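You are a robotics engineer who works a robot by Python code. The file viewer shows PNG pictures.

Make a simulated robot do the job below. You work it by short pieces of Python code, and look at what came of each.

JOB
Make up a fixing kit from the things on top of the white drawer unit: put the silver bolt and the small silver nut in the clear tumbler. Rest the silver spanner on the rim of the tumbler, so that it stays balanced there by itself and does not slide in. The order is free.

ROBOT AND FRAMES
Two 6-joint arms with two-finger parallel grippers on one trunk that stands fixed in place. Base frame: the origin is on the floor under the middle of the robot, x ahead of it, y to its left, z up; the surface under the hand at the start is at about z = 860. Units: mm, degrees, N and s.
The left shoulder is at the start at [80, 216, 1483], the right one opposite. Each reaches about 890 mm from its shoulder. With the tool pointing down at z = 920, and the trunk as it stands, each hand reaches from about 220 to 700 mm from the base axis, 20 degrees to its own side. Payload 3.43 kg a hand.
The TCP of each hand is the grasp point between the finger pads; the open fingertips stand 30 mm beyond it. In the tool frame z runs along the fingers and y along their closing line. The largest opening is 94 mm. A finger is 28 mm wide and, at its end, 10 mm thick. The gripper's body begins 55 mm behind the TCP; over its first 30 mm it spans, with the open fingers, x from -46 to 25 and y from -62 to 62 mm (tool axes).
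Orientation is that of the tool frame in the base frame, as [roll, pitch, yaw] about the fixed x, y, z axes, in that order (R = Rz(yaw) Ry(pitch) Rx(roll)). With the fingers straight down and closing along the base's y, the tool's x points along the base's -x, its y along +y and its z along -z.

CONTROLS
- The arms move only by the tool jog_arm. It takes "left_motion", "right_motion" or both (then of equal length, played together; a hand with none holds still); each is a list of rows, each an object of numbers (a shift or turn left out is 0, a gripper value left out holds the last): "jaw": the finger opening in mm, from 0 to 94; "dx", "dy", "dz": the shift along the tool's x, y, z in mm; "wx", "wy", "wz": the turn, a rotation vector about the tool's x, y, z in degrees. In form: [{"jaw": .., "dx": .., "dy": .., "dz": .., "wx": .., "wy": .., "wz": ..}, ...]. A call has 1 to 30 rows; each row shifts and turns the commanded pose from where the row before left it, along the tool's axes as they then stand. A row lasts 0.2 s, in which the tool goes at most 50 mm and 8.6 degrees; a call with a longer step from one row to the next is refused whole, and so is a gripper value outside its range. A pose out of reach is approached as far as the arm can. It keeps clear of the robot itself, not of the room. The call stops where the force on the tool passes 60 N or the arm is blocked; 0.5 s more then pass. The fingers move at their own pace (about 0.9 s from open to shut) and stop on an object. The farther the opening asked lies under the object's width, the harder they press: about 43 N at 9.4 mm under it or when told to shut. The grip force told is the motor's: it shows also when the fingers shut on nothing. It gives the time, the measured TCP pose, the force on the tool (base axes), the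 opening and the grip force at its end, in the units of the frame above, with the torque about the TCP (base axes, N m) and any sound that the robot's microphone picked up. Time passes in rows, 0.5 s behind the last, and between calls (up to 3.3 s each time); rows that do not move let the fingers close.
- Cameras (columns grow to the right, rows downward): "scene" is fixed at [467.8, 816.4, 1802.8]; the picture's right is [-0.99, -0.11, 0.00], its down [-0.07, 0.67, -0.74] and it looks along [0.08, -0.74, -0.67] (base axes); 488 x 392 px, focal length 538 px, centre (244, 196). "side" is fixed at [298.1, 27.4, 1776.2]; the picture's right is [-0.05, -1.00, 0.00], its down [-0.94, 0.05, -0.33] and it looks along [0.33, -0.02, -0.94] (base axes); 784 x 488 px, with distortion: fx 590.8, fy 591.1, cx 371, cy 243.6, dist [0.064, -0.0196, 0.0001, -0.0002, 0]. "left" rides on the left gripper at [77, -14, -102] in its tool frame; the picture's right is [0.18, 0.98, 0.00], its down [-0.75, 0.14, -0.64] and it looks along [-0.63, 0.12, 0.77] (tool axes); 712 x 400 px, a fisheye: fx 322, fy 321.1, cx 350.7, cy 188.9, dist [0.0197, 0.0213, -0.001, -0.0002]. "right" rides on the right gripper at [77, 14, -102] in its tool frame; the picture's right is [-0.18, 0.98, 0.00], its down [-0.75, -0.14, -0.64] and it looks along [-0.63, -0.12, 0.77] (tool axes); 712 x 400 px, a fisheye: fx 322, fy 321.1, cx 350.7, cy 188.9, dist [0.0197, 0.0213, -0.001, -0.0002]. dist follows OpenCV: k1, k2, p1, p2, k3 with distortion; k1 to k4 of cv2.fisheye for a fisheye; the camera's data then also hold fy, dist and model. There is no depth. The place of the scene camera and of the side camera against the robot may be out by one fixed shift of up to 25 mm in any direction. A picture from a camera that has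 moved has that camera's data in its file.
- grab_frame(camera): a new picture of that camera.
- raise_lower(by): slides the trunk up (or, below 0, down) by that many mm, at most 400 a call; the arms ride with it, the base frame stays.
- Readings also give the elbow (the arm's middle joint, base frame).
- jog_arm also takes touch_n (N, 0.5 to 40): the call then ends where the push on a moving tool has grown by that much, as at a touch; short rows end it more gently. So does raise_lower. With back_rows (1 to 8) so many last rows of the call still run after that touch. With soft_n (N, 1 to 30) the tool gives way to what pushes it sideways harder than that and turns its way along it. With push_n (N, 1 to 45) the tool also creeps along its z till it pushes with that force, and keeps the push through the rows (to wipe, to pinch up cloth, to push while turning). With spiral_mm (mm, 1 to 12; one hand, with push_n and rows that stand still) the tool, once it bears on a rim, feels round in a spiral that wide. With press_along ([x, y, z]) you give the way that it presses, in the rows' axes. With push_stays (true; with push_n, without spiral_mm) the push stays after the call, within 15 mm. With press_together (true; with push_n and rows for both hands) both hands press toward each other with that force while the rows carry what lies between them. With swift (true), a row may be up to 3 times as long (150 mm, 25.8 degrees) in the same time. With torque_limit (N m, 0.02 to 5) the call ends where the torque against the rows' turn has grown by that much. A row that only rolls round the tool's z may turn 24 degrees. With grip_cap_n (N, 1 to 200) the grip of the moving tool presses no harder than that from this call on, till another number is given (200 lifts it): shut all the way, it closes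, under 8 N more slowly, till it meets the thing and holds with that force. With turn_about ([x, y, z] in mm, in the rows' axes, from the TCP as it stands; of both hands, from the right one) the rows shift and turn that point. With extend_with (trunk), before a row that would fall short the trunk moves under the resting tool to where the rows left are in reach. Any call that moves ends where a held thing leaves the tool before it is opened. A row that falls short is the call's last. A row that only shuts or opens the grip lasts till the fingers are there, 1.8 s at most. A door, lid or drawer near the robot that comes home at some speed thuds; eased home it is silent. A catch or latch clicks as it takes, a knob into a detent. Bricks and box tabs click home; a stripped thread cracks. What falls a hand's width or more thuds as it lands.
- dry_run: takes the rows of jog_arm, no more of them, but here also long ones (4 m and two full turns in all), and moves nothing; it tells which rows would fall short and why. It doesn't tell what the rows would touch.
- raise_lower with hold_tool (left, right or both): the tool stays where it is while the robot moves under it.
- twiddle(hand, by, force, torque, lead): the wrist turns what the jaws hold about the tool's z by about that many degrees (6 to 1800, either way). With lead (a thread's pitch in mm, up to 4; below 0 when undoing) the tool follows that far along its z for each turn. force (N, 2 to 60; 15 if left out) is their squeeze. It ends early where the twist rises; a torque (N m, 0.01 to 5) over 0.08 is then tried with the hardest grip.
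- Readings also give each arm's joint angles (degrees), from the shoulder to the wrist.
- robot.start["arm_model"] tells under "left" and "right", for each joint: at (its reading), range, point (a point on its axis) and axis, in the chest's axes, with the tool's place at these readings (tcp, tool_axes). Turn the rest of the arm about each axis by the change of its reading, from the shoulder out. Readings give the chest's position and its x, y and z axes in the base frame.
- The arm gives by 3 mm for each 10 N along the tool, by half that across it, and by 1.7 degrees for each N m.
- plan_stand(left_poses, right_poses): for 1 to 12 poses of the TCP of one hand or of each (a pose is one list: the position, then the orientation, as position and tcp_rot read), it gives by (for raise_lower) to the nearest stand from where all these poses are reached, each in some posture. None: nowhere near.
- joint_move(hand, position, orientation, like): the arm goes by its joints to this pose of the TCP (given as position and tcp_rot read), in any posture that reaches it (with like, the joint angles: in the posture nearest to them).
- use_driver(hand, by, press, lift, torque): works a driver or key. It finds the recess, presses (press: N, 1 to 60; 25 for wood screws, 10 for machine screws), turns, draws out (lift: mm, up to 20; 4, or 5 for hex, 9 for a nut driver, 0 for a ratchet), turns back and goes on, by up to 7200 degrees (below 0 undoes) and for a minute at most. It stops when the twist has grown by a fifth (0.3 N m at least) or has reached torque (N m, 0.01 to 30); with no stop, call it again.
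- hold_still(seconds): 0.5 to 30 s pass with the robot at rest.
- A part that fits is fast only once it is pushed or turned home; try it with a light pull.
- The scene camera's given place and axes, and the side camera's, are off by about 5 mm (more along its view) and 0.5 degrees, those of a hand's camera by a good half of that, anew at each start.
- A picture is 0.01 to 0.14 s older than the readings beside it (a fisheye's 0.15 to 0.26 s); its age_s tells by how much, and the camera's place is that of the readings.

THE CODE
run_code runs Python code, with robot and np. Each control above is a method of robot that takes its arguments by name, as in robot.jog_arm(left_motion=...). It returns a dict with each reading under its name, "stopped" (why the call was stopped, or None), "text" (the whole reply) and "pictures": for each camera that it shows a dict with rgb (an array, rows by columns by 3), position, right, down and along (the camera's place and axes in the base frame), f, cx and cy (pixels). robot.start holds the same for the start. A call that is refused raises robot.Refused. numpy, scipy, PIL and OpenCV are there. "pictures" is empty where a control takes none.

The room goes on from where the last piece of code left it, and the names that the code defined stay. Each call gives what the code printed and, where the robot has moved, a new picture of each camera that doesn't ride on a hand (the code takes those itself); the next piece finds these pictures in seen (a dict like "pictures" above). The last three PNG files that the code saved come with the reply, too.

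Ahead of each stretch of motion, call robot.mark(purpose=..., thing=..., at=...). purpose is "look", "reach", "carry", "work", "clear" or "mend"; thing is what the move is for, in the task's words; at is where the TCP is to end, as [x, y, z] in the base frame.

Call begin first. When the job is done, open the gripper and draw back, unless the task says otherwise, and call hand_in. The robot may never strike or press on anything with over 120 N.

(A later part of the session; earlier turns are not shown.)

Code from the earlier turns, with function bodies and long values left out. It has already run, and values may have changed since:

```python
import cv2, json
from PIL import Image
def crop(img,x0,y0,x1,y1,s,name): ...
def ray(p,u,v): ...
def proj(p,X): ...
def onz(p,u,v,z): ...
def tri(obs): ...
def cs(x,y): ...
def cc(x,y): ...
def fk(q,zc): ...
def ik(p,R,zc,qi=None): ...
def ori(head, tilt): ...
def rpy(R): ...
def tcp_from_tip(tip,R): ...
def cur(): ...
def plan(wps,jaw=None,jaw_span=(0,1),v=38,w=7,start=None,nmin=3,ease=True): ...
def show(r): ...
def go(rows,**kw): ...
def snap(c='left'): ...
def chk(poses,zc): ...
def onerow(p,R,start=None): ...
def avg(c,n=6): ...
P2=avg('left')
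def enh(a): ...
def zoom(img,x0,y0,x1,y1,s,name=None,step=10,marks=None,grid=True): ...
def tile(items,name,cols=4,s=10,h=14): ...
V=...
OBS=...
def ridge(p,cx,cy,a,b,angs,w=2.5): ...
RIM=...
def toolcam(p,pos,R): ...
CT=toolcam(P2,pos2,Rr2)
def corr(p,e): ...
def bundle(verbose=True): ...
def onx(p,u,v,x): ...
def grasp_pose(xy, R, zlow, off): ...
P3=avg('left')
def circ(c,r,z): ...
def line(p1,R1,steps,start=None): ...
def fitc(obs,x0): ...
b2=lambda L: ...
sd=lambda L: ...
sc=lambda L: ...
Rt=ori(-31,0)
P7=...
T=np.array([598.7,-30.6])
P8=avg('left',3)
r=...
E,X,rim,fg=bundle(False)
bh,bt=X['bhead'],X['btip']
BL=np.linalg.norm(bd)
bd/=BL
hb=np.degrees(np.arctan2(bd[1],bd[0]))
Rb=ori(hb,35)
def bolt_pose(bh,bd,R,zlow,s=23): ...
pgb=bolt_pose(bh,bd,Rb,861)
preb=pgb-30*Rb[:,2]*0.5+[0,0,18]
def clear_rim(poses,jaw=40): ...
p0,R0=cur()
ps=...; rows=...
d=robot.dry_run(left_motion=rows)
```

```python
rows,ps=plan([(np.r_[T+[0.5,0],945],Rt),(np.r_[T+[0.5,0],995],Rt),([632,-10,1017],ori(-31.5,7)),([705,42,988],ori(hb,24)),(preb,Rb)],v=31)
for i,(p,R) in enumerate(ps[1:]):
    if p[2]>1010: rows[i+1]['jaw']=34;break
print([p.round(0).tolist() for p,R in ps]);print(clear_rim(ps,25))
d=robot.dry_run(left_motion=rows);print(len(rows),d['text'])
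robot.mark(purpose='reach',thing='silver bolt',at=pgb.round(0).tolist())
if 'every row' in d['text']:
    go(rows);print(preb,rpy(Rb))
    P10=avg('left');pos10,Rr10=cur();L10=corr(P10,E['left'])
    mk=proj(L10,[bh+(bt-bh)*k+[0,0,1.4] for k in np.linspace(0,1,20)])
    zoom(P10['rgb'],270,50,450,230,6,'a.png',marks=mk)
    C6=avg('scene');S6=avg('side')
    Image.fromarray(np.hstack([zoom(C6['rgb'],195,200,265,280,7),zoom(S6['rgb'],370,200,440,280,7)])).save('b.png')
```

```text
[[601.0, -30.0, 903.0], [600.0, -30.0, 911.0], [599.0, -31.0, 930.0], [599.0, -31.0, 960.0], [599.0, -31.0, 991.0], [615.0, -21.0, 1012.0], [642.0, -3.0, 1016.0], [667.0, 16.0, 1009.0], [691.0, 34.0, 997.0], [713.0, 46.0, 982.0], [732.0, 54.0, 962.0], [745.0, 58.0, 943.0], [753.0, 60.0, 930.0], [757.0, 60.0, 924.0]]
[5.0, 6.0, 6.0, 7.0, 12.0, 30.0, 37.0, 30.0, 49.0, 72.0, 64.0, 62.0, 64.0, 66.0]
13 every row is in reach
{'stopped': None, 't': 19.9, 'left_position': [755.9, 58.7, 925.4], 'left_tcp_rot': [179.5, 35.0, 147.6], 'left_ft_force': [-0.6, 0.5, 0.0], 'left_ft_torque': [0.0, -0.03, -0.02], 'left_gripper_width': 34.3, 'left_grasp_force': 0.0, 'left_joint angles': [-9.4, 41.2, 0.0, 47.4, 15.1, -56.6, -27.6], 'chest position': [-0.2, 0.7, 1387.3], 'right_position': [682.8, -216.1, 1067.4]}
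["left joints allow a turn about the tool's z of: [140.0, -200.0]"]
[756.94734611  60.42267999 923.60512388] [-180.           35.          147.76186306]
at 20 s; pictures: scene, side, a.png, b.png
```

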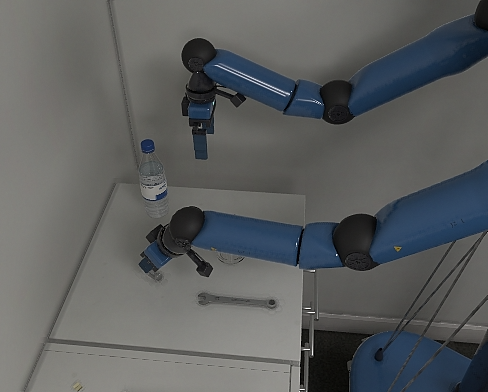

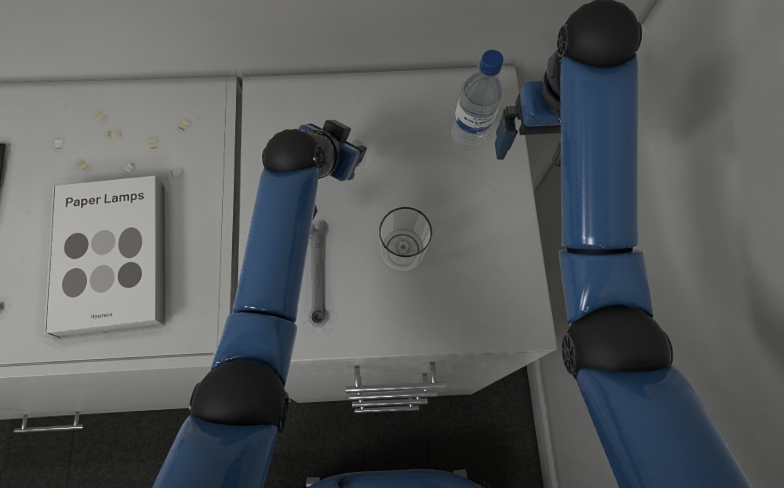

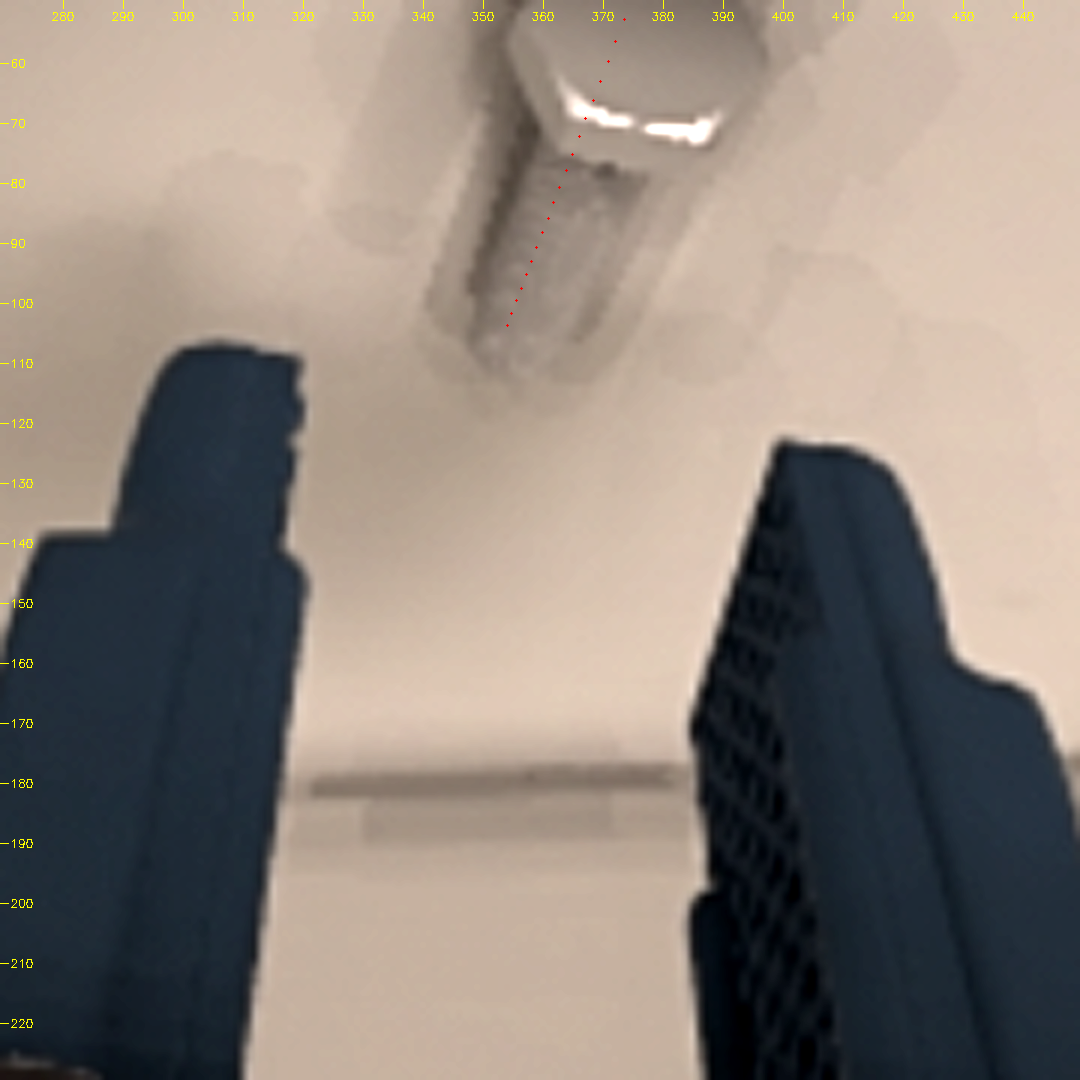

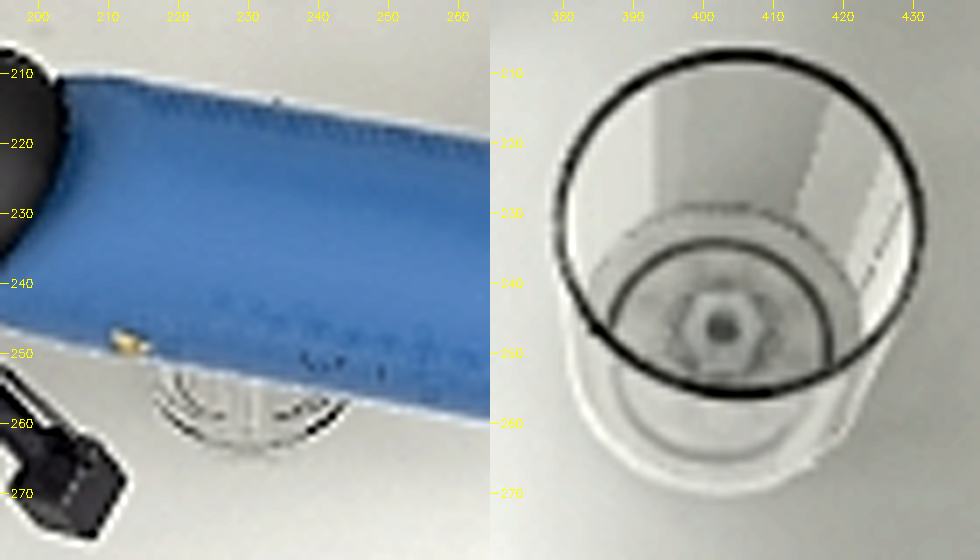

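```python
zoom(P10['rgb'],325,15,425,125,9,'a.png',marks=mk)
for u,v in [(354.5,56),(397.5,57),(376,53),(360,75),(388,76)]: print((u,v),onz(L10,u,v,868).round(1))
for u,v in [(358.5,73),(348,102),(380,79),(367,106)]: print((u,v),onz(L10,u,v,866).round(1))
print(np.linalg.norm(L10['position']-bh))
```

```text
(354.5, 56) [750.2  55.7 868. ]
(397.5, 57) [755.7  74.  868. ]
(376, 53) [750.8  65.7 868. ]
(360, 75) [764.6  52.5 868. ]
(388, 76) [768.7  65.4 868. ]
(358.5, 73) [765.4  51.2 866. ]
(348, 102) [790.   34.5 866. ]
(380, 79) [772.9  59.8 866. ]
(367, 106) [796.8  43.6 866. ]
146.31297685499652
at 20 s; pictures: a.png
```

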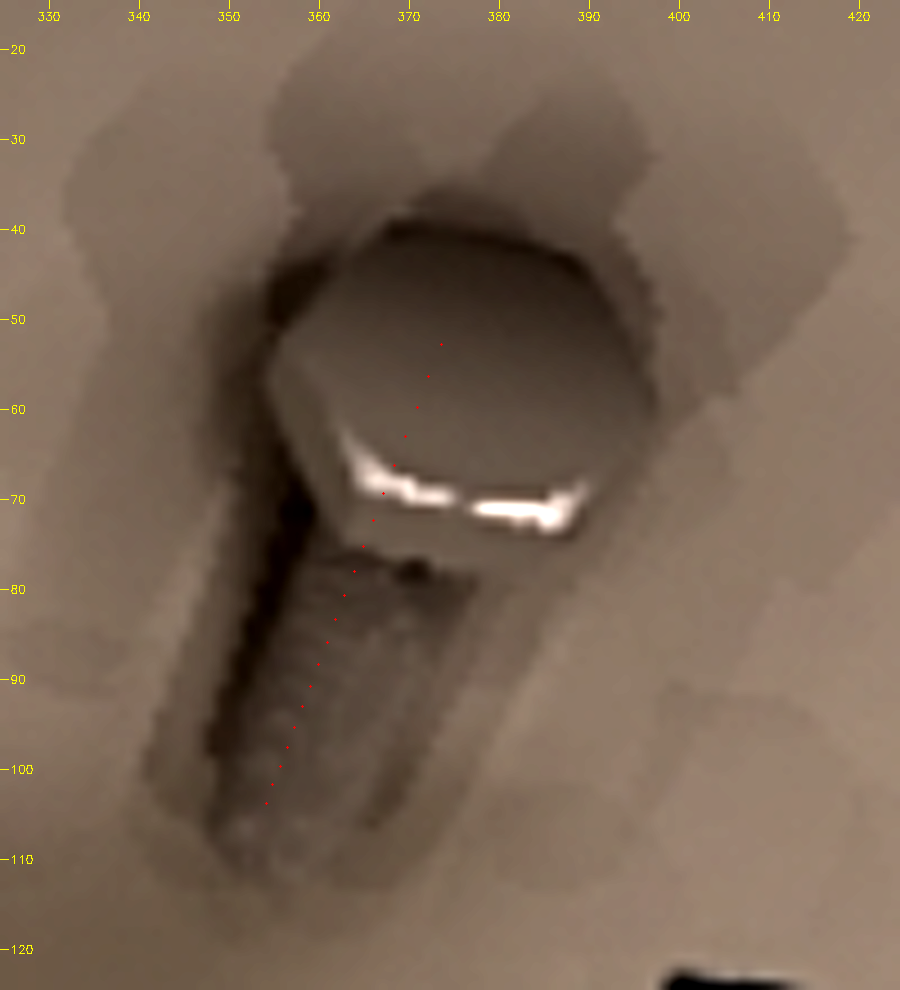

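```python
lat=np.array([-bd[1],bd[0]])
bh2=np.r_[bh[:2]+1.5*lat+1.0*bd,868]
pgb=bolt_pose(bh2,bd,Rb,860,s=23);print(pgb)
p0,R0=cur();a=pgb+[0,0,3.5]
steps=[(p0+(a-p0)*k,k) for k in (0.2,0.4,0.6,0.8,1)]+[(a-[0,0,1.2*i],1) for i in range(1,8)]
rows=line(None,Rb,steps)
up=Rb.T@np.array([0,0,0.7])
d=robot.dry_run(left_motion=rows);print(d['text'])
r=go(rows+[{'dx':up[0],'dy':up[1],'dz':up[2]},{'jaw':0}],touch_n=3,back_rows=2,grip_cap_n=30)
P11=avg('left',3);zoom(P11['rgb'],270,50,450,230,6,'a.png')
```

```text
[765.87063716  56.568474   892.31784322]
every row is in reach
{'stopped': None, 't': 24.7, 'left_position': [765.2, 57.7, 892.0], 'left_tcp_rot': [-179.5, 34.9, 148.2], 'left_ft_force': [-1.0, -0.3, 1.2], 'left_ft_torque': [-0.05, 0.03, 0.03], 'left_gripper_width': 8.3, 'left_grasp_force': 32.8, 'left_joint angles': [-9.1, 47.8, 0.0, 28.8, 18.7, -45.7, -32.5], 'chest position': [-0.5, 0.8, 1387.3], 'right_position': [682.6, -216.1, 1067.6]}
["left joints allow a turn about the tool's z of: [140.0, -200.0]", 'a touch in row 11; it went on from row 13']
at 25 s; pictures: scene, side, a.png
```

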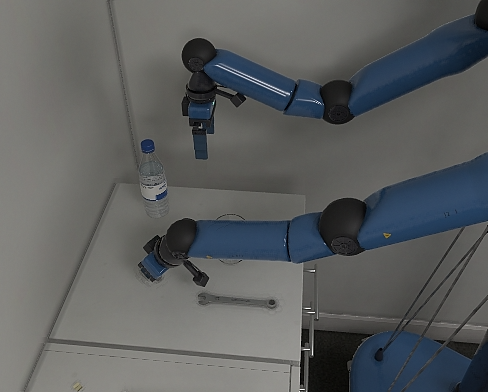

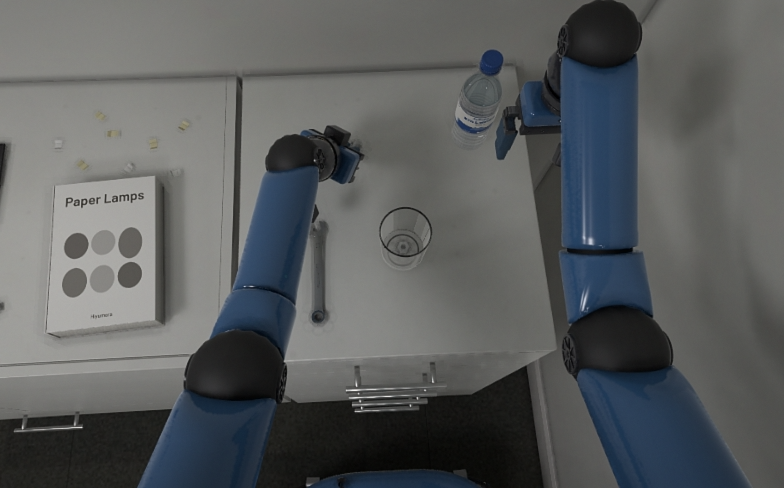

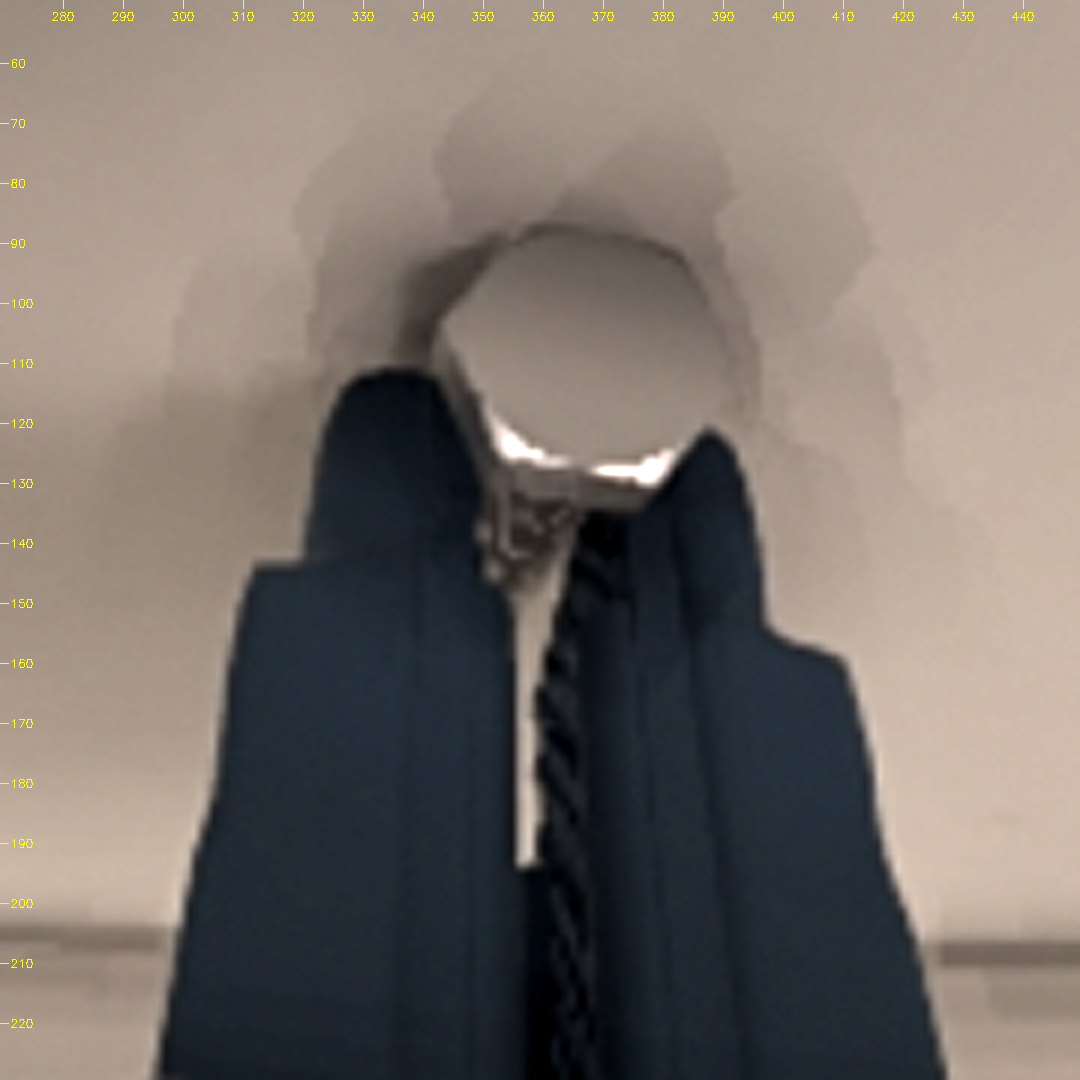

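```python
ct=corr(CT,E['left'])
def ony(p,u,v,y=0):
    o,d=ray(p,u,v);return (o+d*(y-o[1])/d[1]).round(1)
o,d_=ray(ct,367.5,108.5)
print('head centre in tool, at ranges',[(o+d_*k).round(1) for k in (112,118,124)], 'range by size',18.5/ (51/322))
Rt=ori(-32,0);fw=-Rt[:,0]
T=np.array([599.0,-30.3])
hov=np.r_[T+5*fw[:2],1017]
p0,R0=cur()
rows,ps=plan([(p0+[-6,2,35],ori(-32,34)),([712,36,1000],ori(-32,22)),([648,-3,1030],ori(-32,8)),(hov,Rt)],v=32)
chk(ps,1387.3);print(clear_rim(ps,10))
d=robot.dry_run(left_motion=rows);print(len(rows),d['text'])
robot.mark(purpose='carry',thing='silver bolt',at=[603,-33,924])
if 'every row' in d['text']:
    go(rows);print(hov)
    P12=avg('left');pos12,Rr12=cur();L12=corr(P12,E['left'])
    mk=np.vstack([proj(L12,circ(T,38.4,950.5))])
    zoom(P12['rgb'],240,0,480,240,5,'a.png',step=20,marks=mk)
    C7=avg('scene');zoom(C7['rgb'],190,160,280,270,9,'b.png')
```

```text
head centre in tool, at ranges [array([30.1, -1.4,  3.3]), array([27.6, -0.6,  8.7]), array([25.1,  0.2, 14.1])] range by size 116.80392156862746
([765.0, 58.0, 892.0], [-9.3, 48.4, 0.0, 27.3, 18.9, -44.6, -32.5], 0.0)
([764.0, 59.0, 901.0], [-9.2, 46.3, 0.0, 33.0, 17.6, -48.2, -30.8], 0.0)
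([760.0, 60.0, 922.0], [-9.4, 43.4, 0.0, 42.7, 15.3, -55.0, -28.0], 0.0)
([751.0, 57.0, 950.0], [-10.0, 41.5, 0.0, 52.1, 12.7, -64.0, -24.5], 0.0)
([734.0, 48.0, 976.0], [-11.6, 41.1, 0.0, 59.0, 9.7, -74.2, -20.9], 0.0)
([715.0, 38.0, 998.0], [-13.6, 41.5, 0.0, 63.5, 7.0, -83.4, -17.9], 0.0)
([693.0, 25.0, 1013.0], [-15.8, 41.9, 0.0, 66.7, 4.9, -91.6, -15.3], 0.0)
([668.0, 10.0, 1026.0], [-18.5, 42.5, 0.0, 68.8, 2.8, -99.6, -12.7], 0.0)
([643.0, -6.0, 1030.0], [-21.2, 42.7, 0.0, 69.7, 1.4, -105.5, -10.4], 0.0)
([622.0, -20.0, 1026.0], [-23.4, 42.5, 0.0, 69.6, 0.5, -108.9, -8.4], 0.0)
([609.0, -29.0, 1020.0], [-24.9, 42.1, 0.0, 69.3, 0.1, -110.5, -7.1], 0.0)
([603.0, -33.0, 1017.0], [-25.5, 42.0, 0.0, 69.0, 0.0, -111.0, -6.5], 0.0)
[66.0, 66.0, 68.0, 67.0, 75.0, 78.0, 59.0, 47.0, 49.0, 44.0, 40.0, 37.0]
11 every row is in reach
{'stopped': None, 't': 27.3, 'left_position': [601.0, -32.4, 1018.0], 'left_tcp_rot': [179.7, 0.1, 148.0], 'left_ft_force': [0.2, 0.0, -0.8], 'left_ft_torque': [0.03, -0.05, 0.02], 'left_gripper_width': 8.5, 'left_grasp_force': 25.9, 'left_joint angles': [-25.5, 41.5, 0.0, 70.2, -0.3, -111.5, -6.7], 'chest position': [-0.3, 0.5, 1387.3], 'right_position': [682.8, -216.3, 1067.5]}
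["left joints allow a turn about the tool's z of: [160.0, -170.0]"]
[ 603.24024048  -32.94959632 1017.        ]
at 27 s; pictures: scene, side, a.png, b.png
```

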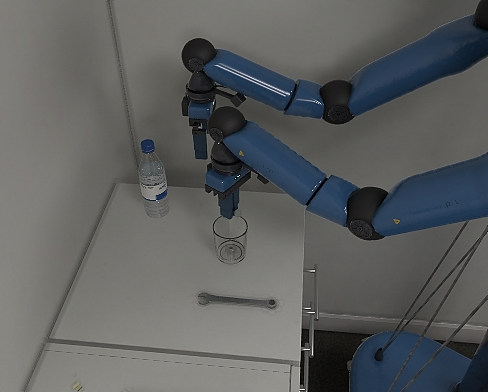

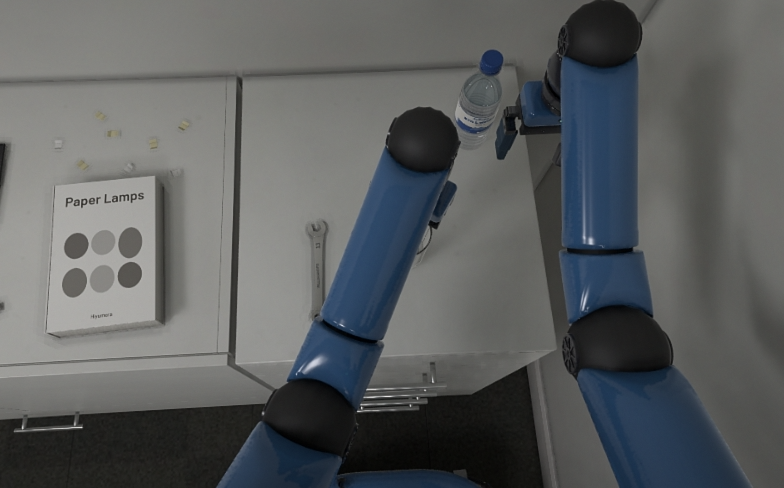

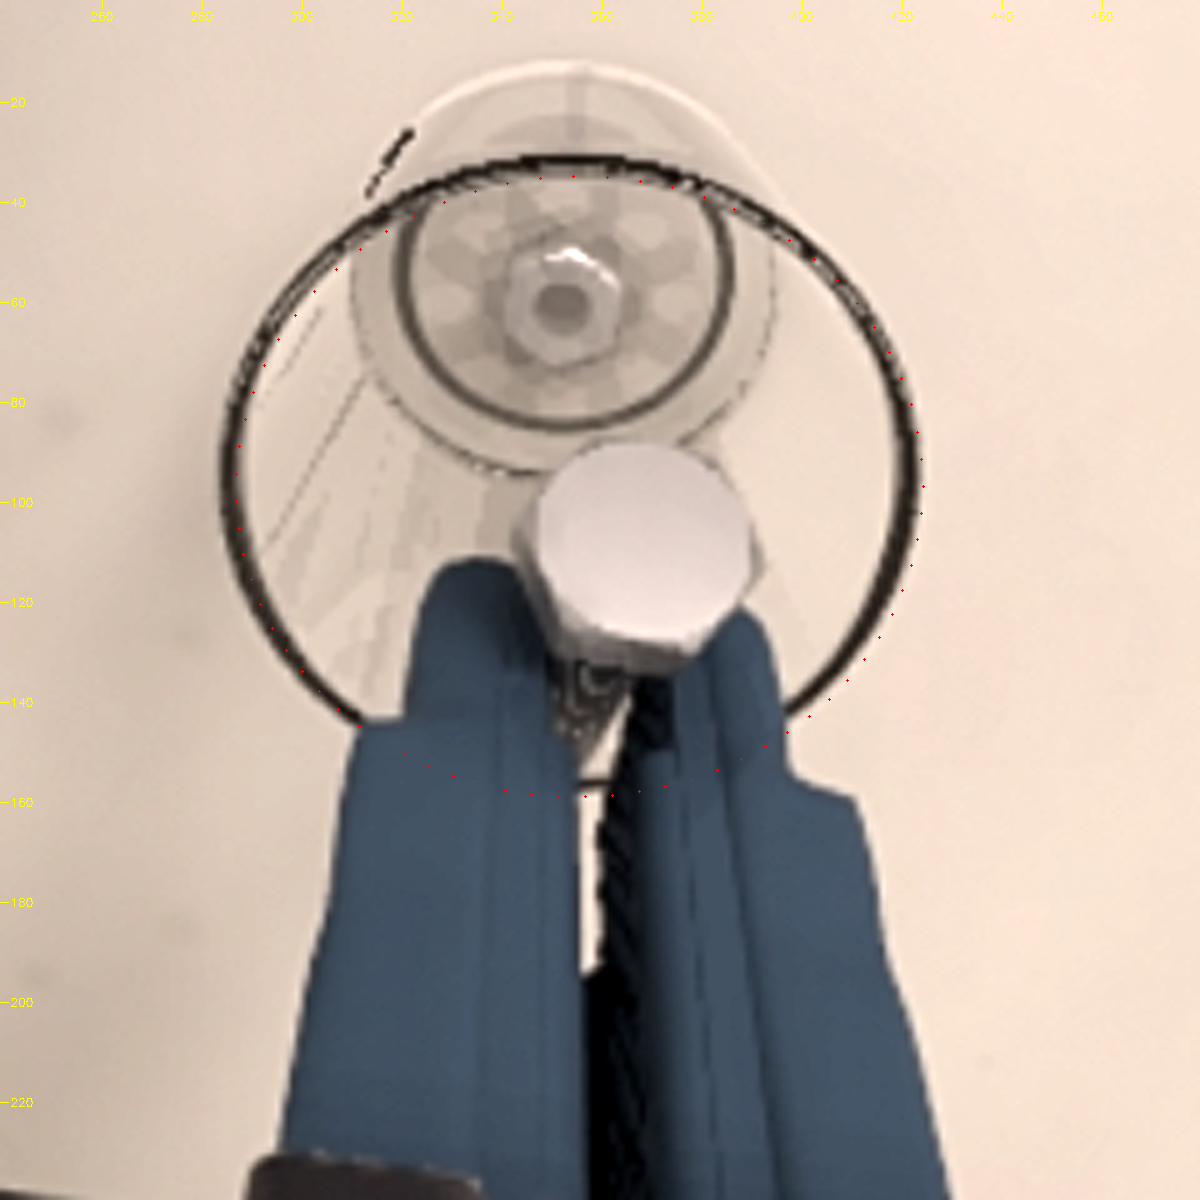

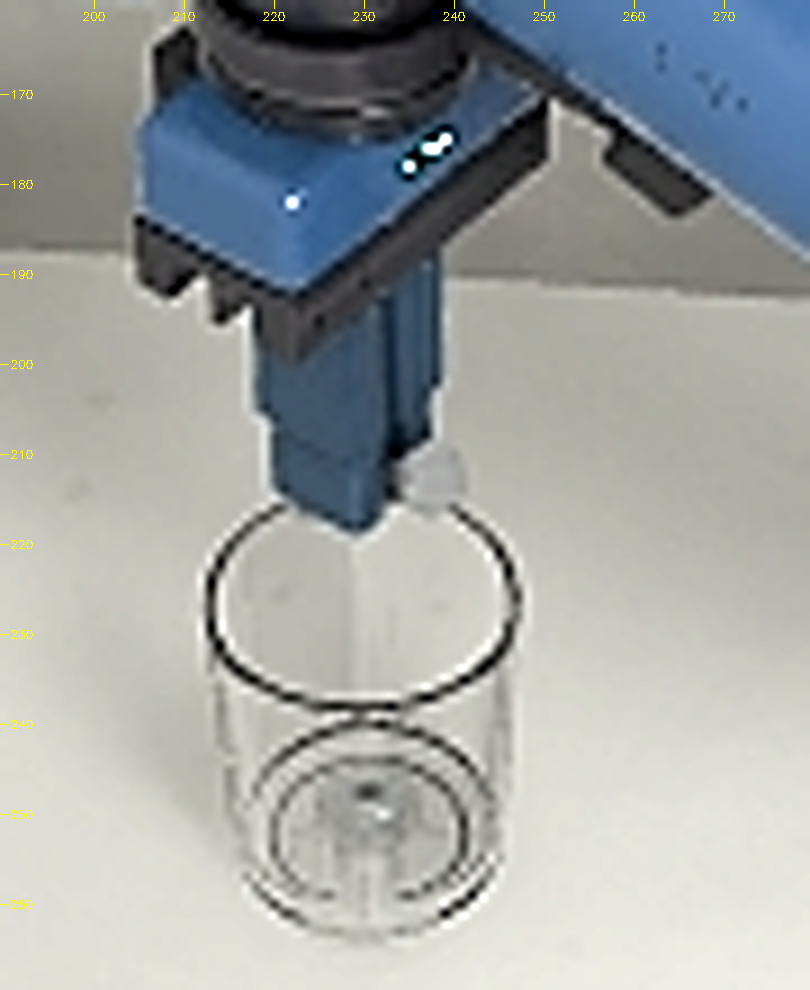

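```python
p0,R0=cur()
tgt=np.array([601.0,-33.0,922.5])
rows,ps=plan([(np.r_[tgt[:2],980],Rt),(tgt,Rt)],v=17)
print(len(rows))
r=go(rows)
P13=avg('left',3);zoom(P13['rgb'],200,30,520,300,3,'a.png',step=20)
if r['stopped'] is None and np.linalg.norm(r['left_ft_force'])<4:
    robot.mark(purpose='clear',thing='silver bolt',at=[600,-32,995])
    r=go([{'jaw':19},{}])
    P14=avg('left',3);zoom(P14['rgb'],200,30,520,300,3,'b.png',step=20)
    C8=avg('scene');zoom(C8['rgb'],190,180,280,280,9,'c.png')
```

```text
8
{'stopped': None, 't': 29.4, 'left_position': [603.4, -33.2, 922.4], 'left_tcp_rot': [179.9, 0.0, 147.9], 'left_ft_force': [0.7, 0.1, 2.5], 'left_ft_torque': [-0.02, -0.11, 0.0], 'left_gripper_width': 8.5, 'left_grasp_force': 26.8, 'left_joint angles': [-25.5, 39.6, 0.0, 56.4, -0.1, -96.0, -6.6], 'chest position': [-0.1, 0.7, 1386.2], 'right_position': [682.4, -216.1, 1067.8]}
["left joints allow a turn about the tool's z of: [160.0, -170.0]"]
{'stopped': None, 't': 30.4, 'left_position': [601.5, -33.6, 921.3], 'left_tcp_rot': [180.0, -0.1, 147.9], 'left_ft_force': [-0.6, 0.5, -0.4], 'left_ft_torque': [-0.01, 0.03, -0.04], 'left_gripper_width': 19.5, 'left_grasp_force': 0.0, 'left_joint angles': [-25.5, 39.5, 0.0, 56.4, 0.0, -95.9, -6.6], 'chest position': [0.3, 0.6, 1386.1], 'right_position': [682.7, -216.2, 1067.6]}
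["left joints allow a turn about the tool's z of: [160.0, -170.0]"]
at 30 s; pictures: scene, side, a.png, b.png, c.png
```

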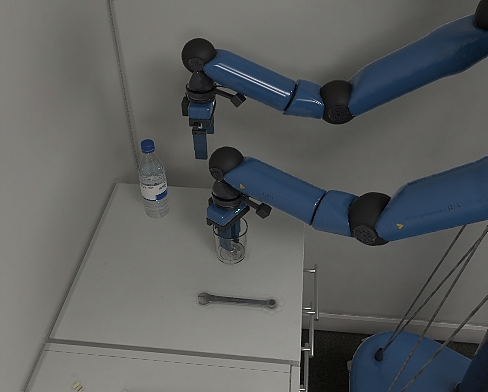

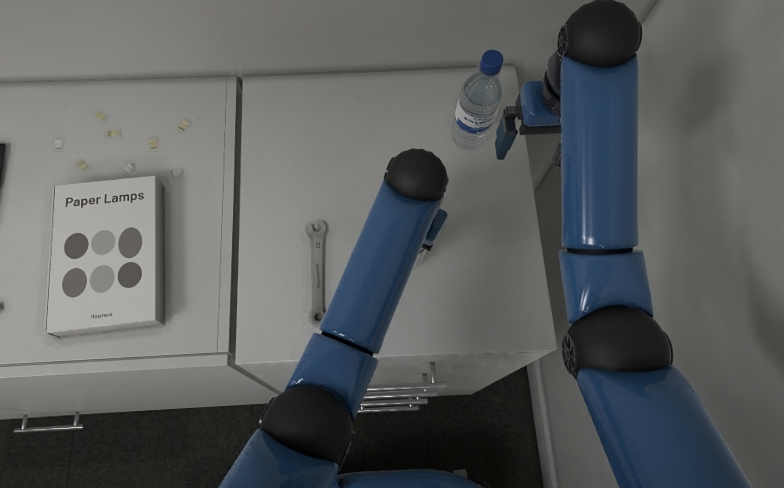

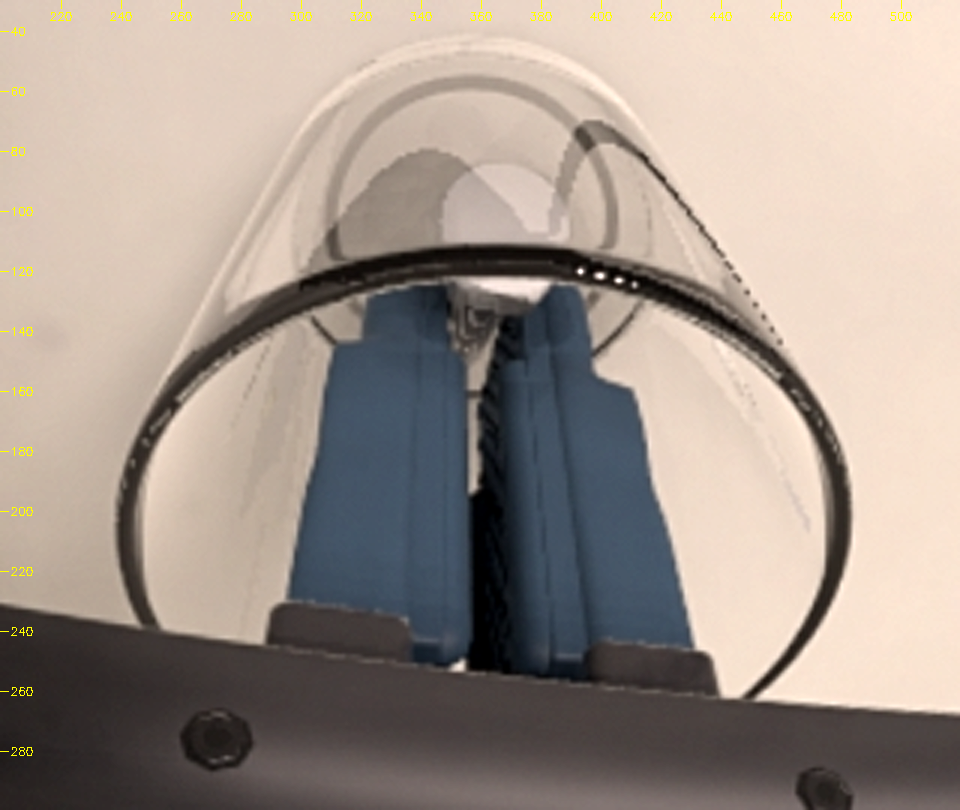

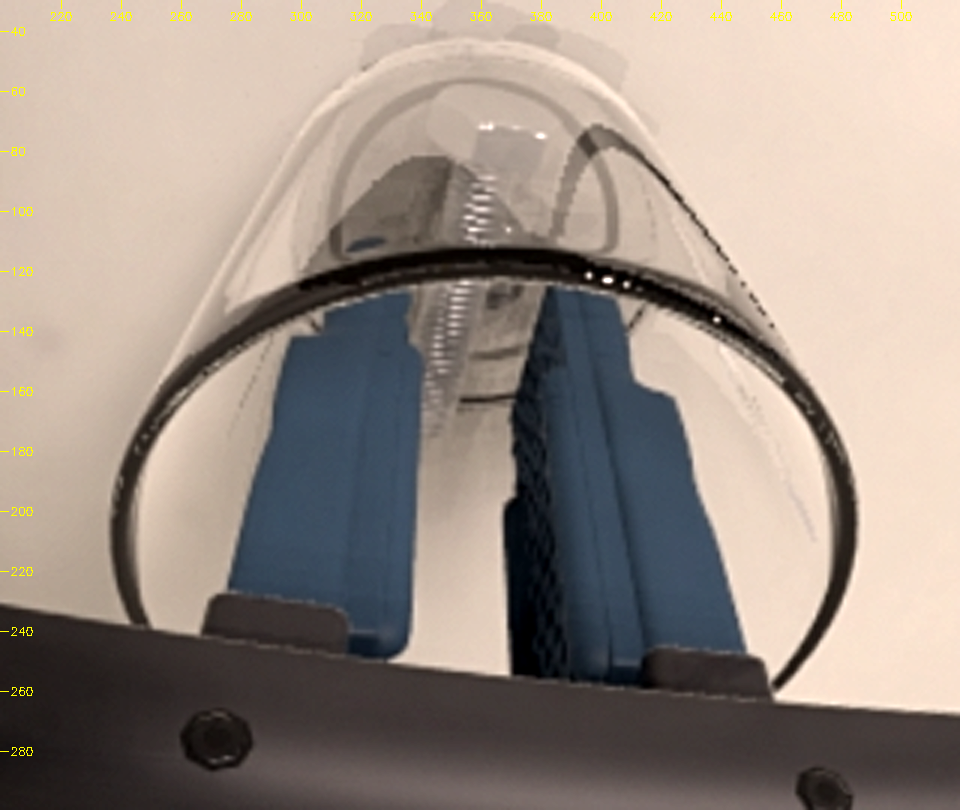

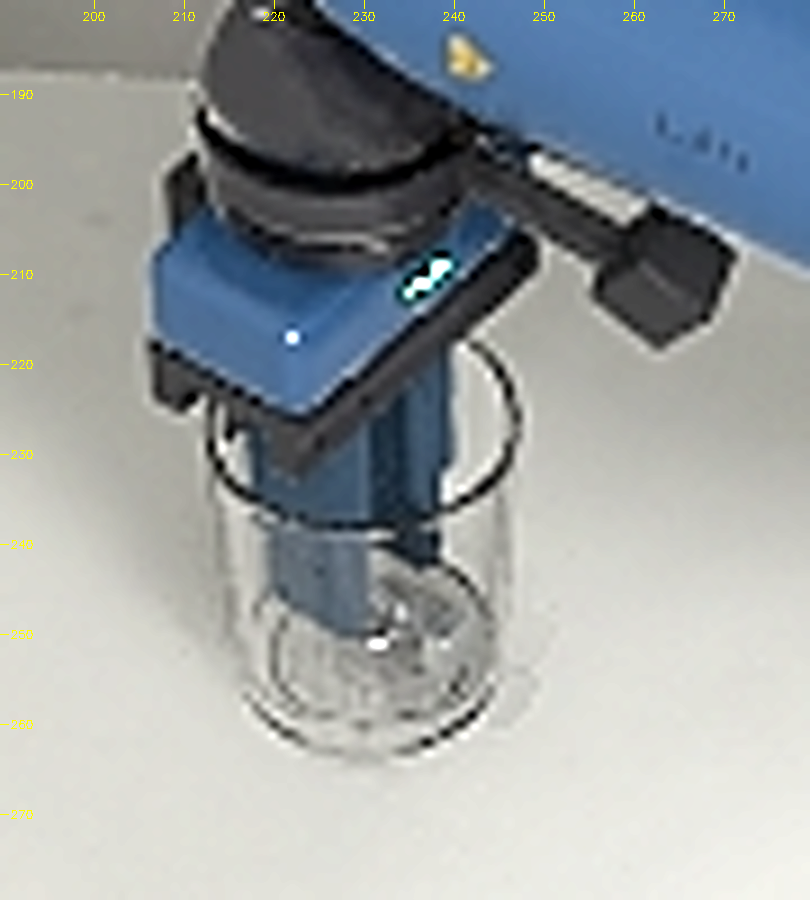

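```python
def ortho(p,x0,x1,y0,y1,z,s=6):
    xs=np.arange(x0,x1,1/s);ys=np.arange(y1,y0,-1/s);G=np.stack(np.meshgrid(xs,ys),-1).reshape(-1,2)
    uv=proj(p,np.c_[G,np.full(len(G),z)]).reshape(len(ys),len(xs),2).astype(np.float32)
    a=enh(cv2.remap(p['rgb'],uv[...,0],uv[...,1],cv2.INTER_CUBIC,borderMode=cv2.BORDER_REPLICATE)).copy()
    for x in range((x0//10+1)*10,x1,10):
        cv2.line(a,((x-x0)*s,0),((x-x0)*s,8),(255,255,0),1);cv2.putText(a,str(x),((x-x0)*s-12,20),0,0.38,(255,255,0),1)
    for y in range((y0//10+1)*10,y1,10):
        cv2.line(a,(0,(y1-y)*s),(8,(y1-y)*s),(255,255,0),1);cv2.putText(a,str(y),(10,(y1-y)*s+4),0,0.38,(255,255,0),1)
    return a
S8=avg('side')
Image.fromarray(np.vstack([ortho(corr(p,E[c]),470,670,85,135,865.5) for c,p in [('side',S8),('scene',C8),('left',P2),('left',P3)]])).save('a.png')
```

```text
at 30 s; pictures: a.png
```

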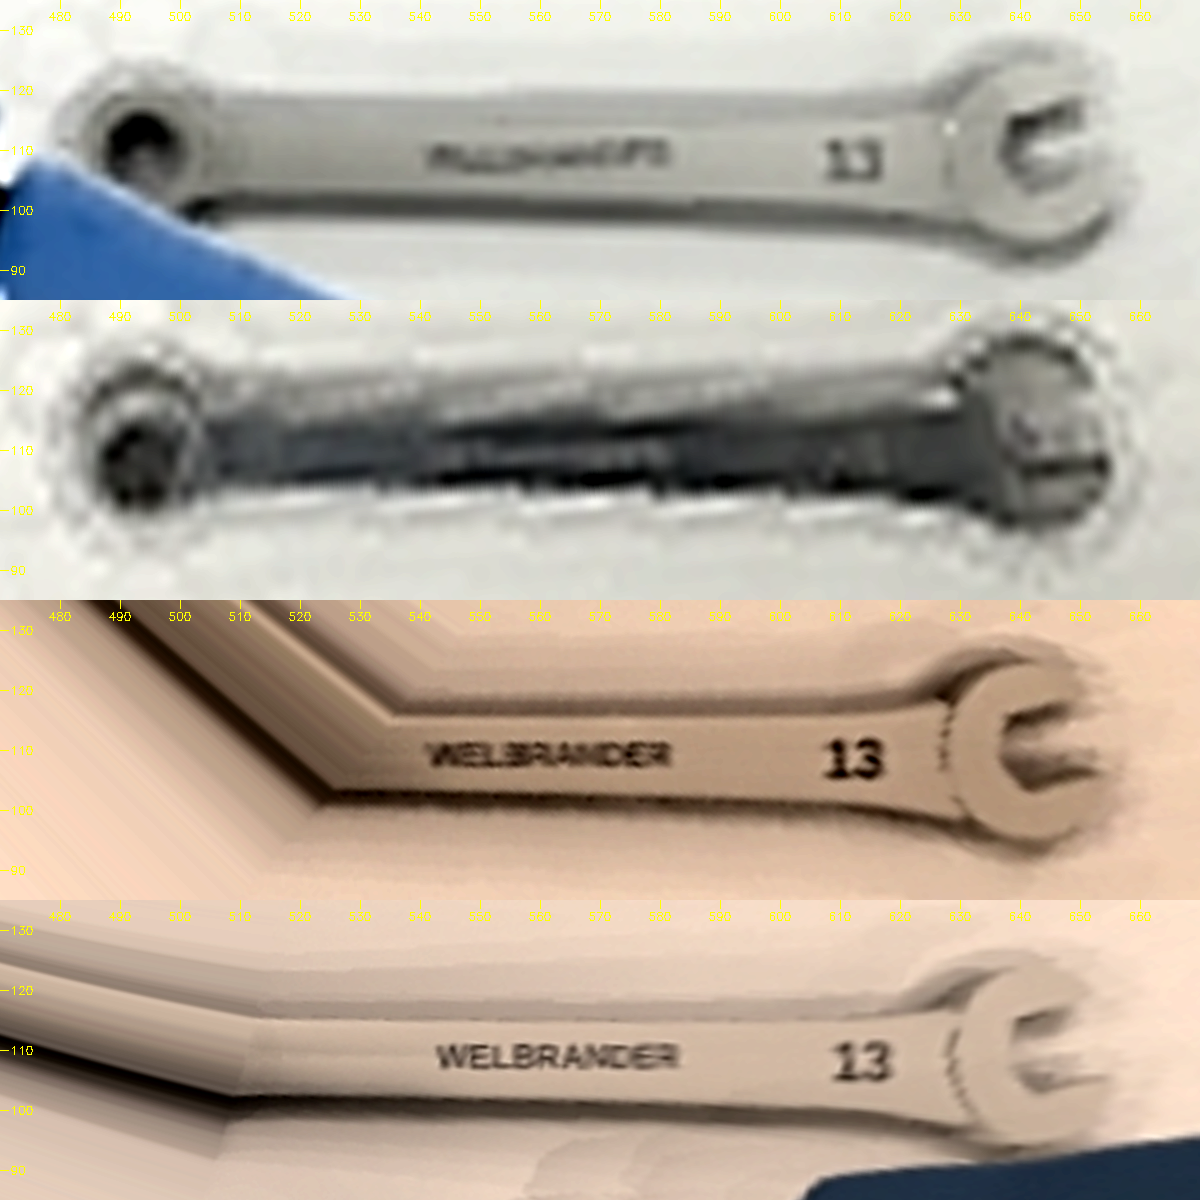

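```python
sp=np.array([574.0,109.0]);Rs=ori(-0.6,0)
p0,R0=cur()
pres=np.r_[sp,912]
rows,ps=plan([(np.r_[600.3,-32,960],Rt),(np.r_[599.5,-31,994],Rt),([596,5,1010],ori(-24,2)),([583,80,975],ori(-7,2)),(pres,Rs)],v=31)
for i,(p,R) in enumerate(ps[1:]):
    if p[2]>1000: rows[i+1]['jaw']=34;break
chk(ps,1386.2);print(clear_rim(ps,20))
d=robot.dry_run(left_motion=rows);print(len(rows),d['text'])
robot.mark(purpose='reach',thing='silver spanner',at=[574,109,891])
if 'every row' in d['text'] and min(clear_rim(ps,20))>3:
    go(rows);print(pres)
    P15=avg('left');L15=corr(P15,E['left'])
    mk=proj(L15,[[x,109-0.0105*(x-574),866.5] for x in range(500,640,5)])
    zoom(P15['rgb'],240,0,480,260,4,'a.png',step=20,marks=mk)
    Image.fromarray(ortho(L15,470,670,85,135,866.3)).save('b.png')
    S9=avg('side');C9=avg('scene')
    Image.fromarray(np.hstack([zoom(C9['rgb'],195,200,265,280,8),zoom(S9['rgb'],370,200,440,280,8)])).save('c.png')
```

```text
([602.0, -34.0, 921.0], [-25.7, 39.5, 0.0, 56.4, -0.0, -96.0, -6.4], 0.0)
([601.0, -33.0, 930.0], [-25.6, 39.4, 0.0, 58.3, 0.0, -97.7, -6.4], 0.0)
([601.0, -32.0, 952.0], [-25.6, 39.3, 0.0, 62.2, 0.0, -101.5, -6.4], 0.0)
([600.0, -31.0, 985.0], [-25.5, 40.0, 0.0, 66.9, 0.0, -106.9, -6.5], 0.0)
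([598.0, -17.0, 1005.0], [-24.3, 38.8, 0.0, 72.7, 0.1, -110.6, -4.7], 0.0)
([595.0, 15.0, 1009.0], [-21.4, 35.7, 0.0, 79.1, 0.0, -112.9, -0.3], 0.0)
([590.0, 46.0, 999.0], [-18.6, 32.7, 0.0, 82.4, -0.2, -113.2, 3.8], 0.0)
([585.0, 73.0, 981.0], [-16.0, 29.8, 0.0, 84.2, -0.3, -112.1, 7.4], 0.0)
([580.0, 91.0, 961.0], [-14.3, 27.6, 0.0, 84.1, -0.3, -110.0, 9.6], 0.0)
([577.0, 102.0, 937.0], [-13.1, 26.2, 0.0, 82.1, -0.2, -107.4, 10.9], 0.0)
([575.0, 107.0, 920.0], [-12.5, 25.5, 0.0, 80.0, -0.1, -105.3, 11.6], 0.0)
([574.0, 109.0, 912.0], [-12.3, 25.3, 0.0, 78.9, 0.0, -104.3, 11.7], 0.0)
[6.0, 6.0, 7.0, 9.0, 24.0, 28.0, 20.0, 38.0, 56.0, 54.0, 46.0, 44.0]
11 every row is in reach
{'stopped': None, 't': 33.1, 'left_position': [574.2, 109.8, 912.7], 'left_tcp_rot': [-179.8, 0.2, 179.2], 'left_ft_force': [0.5, 0.6, -0.3], 'left_ft_torque': [0.0, 0.02, 0.01], 'left_gripper_width': 34.5, 'left_grasp_force': 0.1, 'left_joint angles': [-12.1, 25.3, 0.0, 79.1, 0.2, -104.2, 11.5], 'chest position': [1.1, 1.7, 1387.3], 'right_position': [682.8, -216.0, 1067.5]}
["left joints allow a turn about the tool's z of: [180.0, -160.0]"]
[574. 109. 912.]
at 33 s; pictures: scene, side, a.png, b.png, c.png
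```

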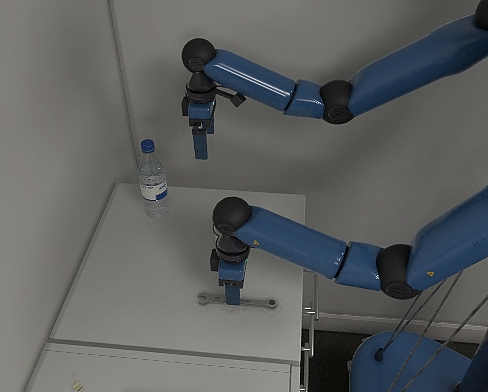

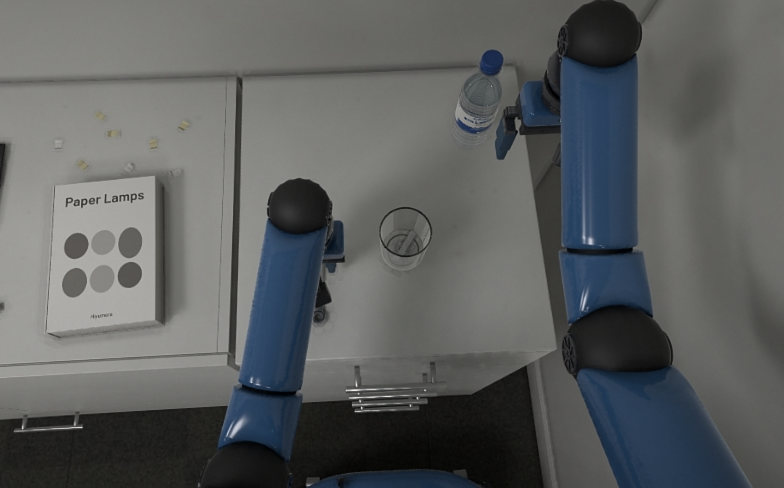

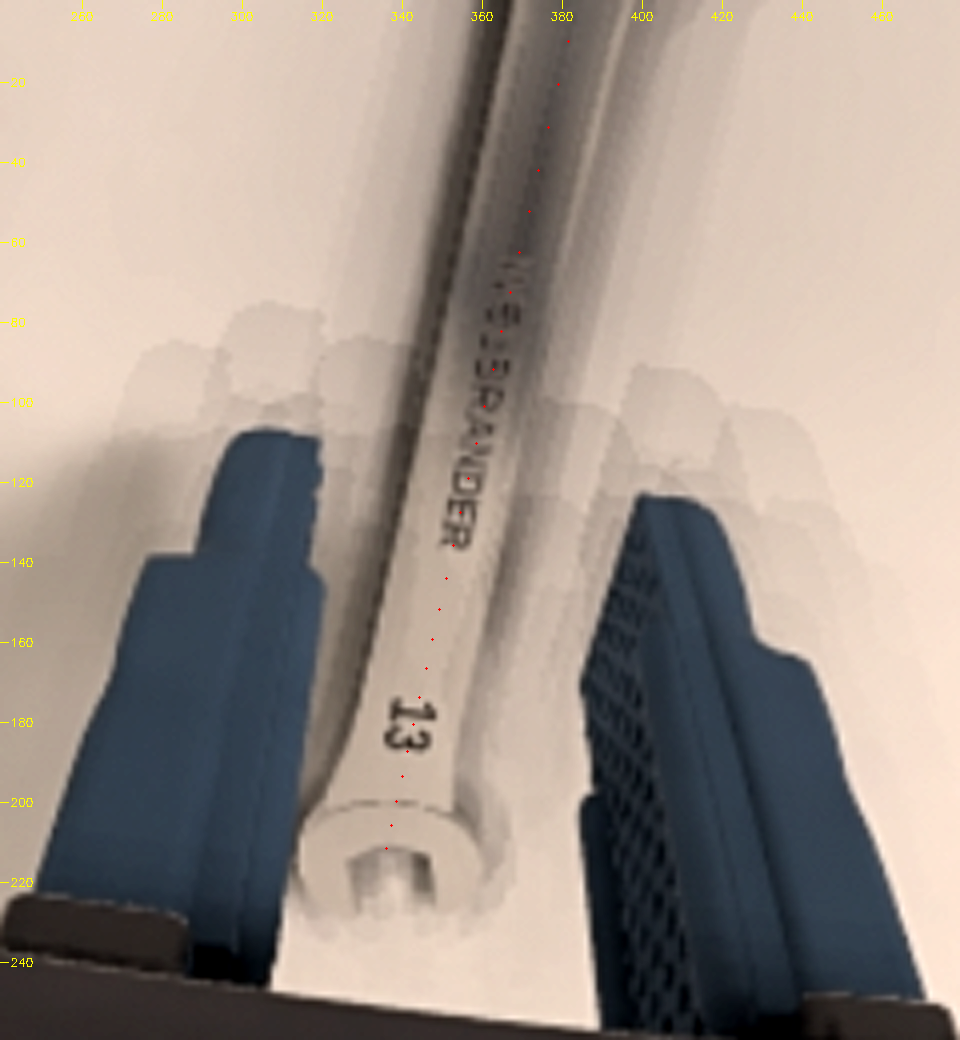

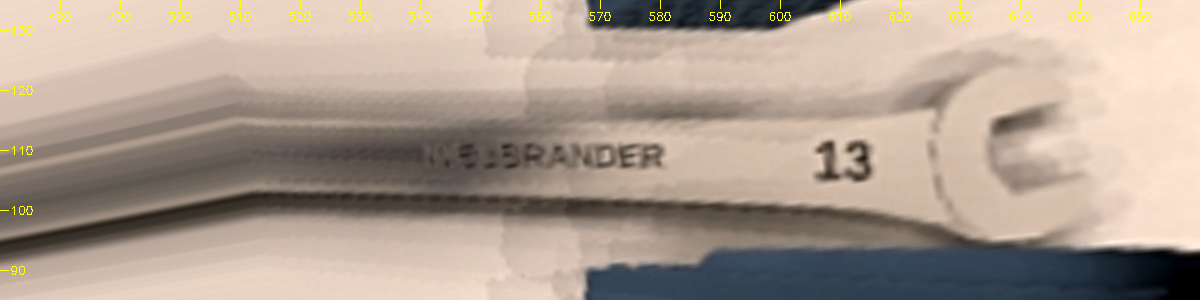

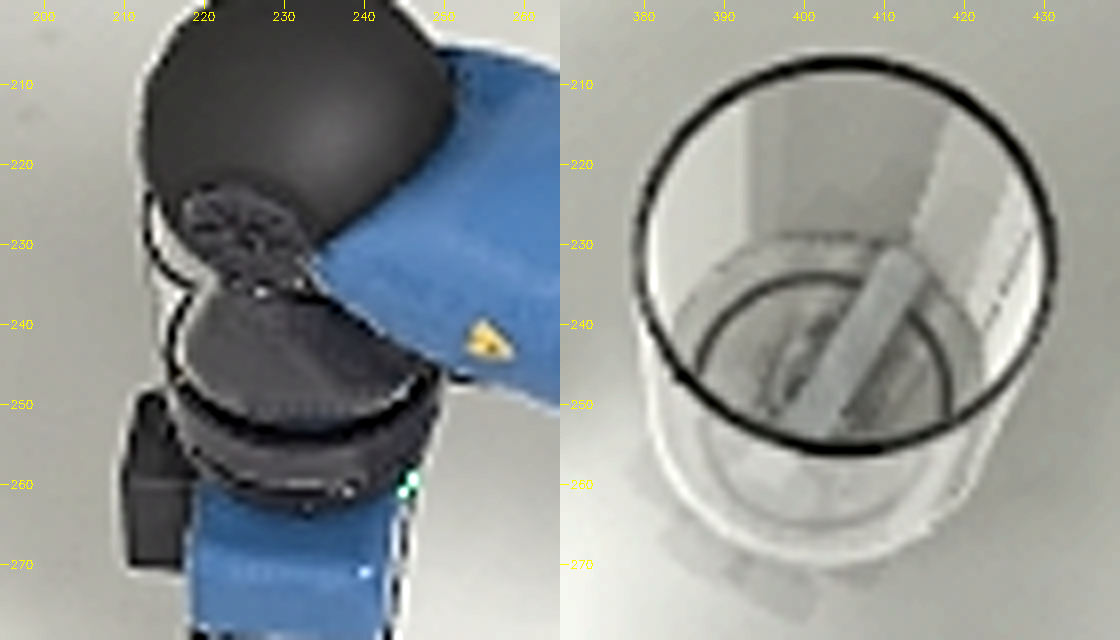

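```python
pgs=np.array([573.5,108.6,890.0])
p0,R0=cur();a=pgs+[0,0,3.0]
steps=[(p0+(a-p0)*k,k) for k in (0.25,0.5,0.75,1)]+[(a-[0,0,1.2*i],1) for i in range(1,7)]
rows=line(None,Rs,steps)
r=go(rows+[{'dz':-0.7},{'jaw':0}],touch_n=3,back_rows=2,grip_cap_n=30)
P16=avg('left',3);zoom(P16['rgb'],240,0,480,260,4,'a.png',step=20)
L16=corr(P16,E['left']);Image.fromarray(ortho(L16,470,670,85,135,866.3)).save('b.png')
```

```text
{'stopped': None, 't': 37.7, 'left_position': [575.4, 108.4, 890.8], 'left_tcp_rot': [179.8, -0.1, 179.7], 'left_ft_force': [0.1, 0.3, -0.8], 'left_ft_torque': [0.02, -0.02, -0.02], 'left_gripper_width': 13.1, 'left_grasp_force': 24.4, 'left_joint angles': [-12.4, 25.1, 0.0, 75.5, -0.2, -100.7, 12.1], 'chest position': [1.2, 1.6, 1387.3], 'right_position': [682.9, -216.1, 1067.5]}
["left joints allow a turn about the tool's z of: [180.0, -160.0]", 'a touch in row 9; it went on from row 11']
at 38 s; pictures: scene, side, a.png, b.png
```

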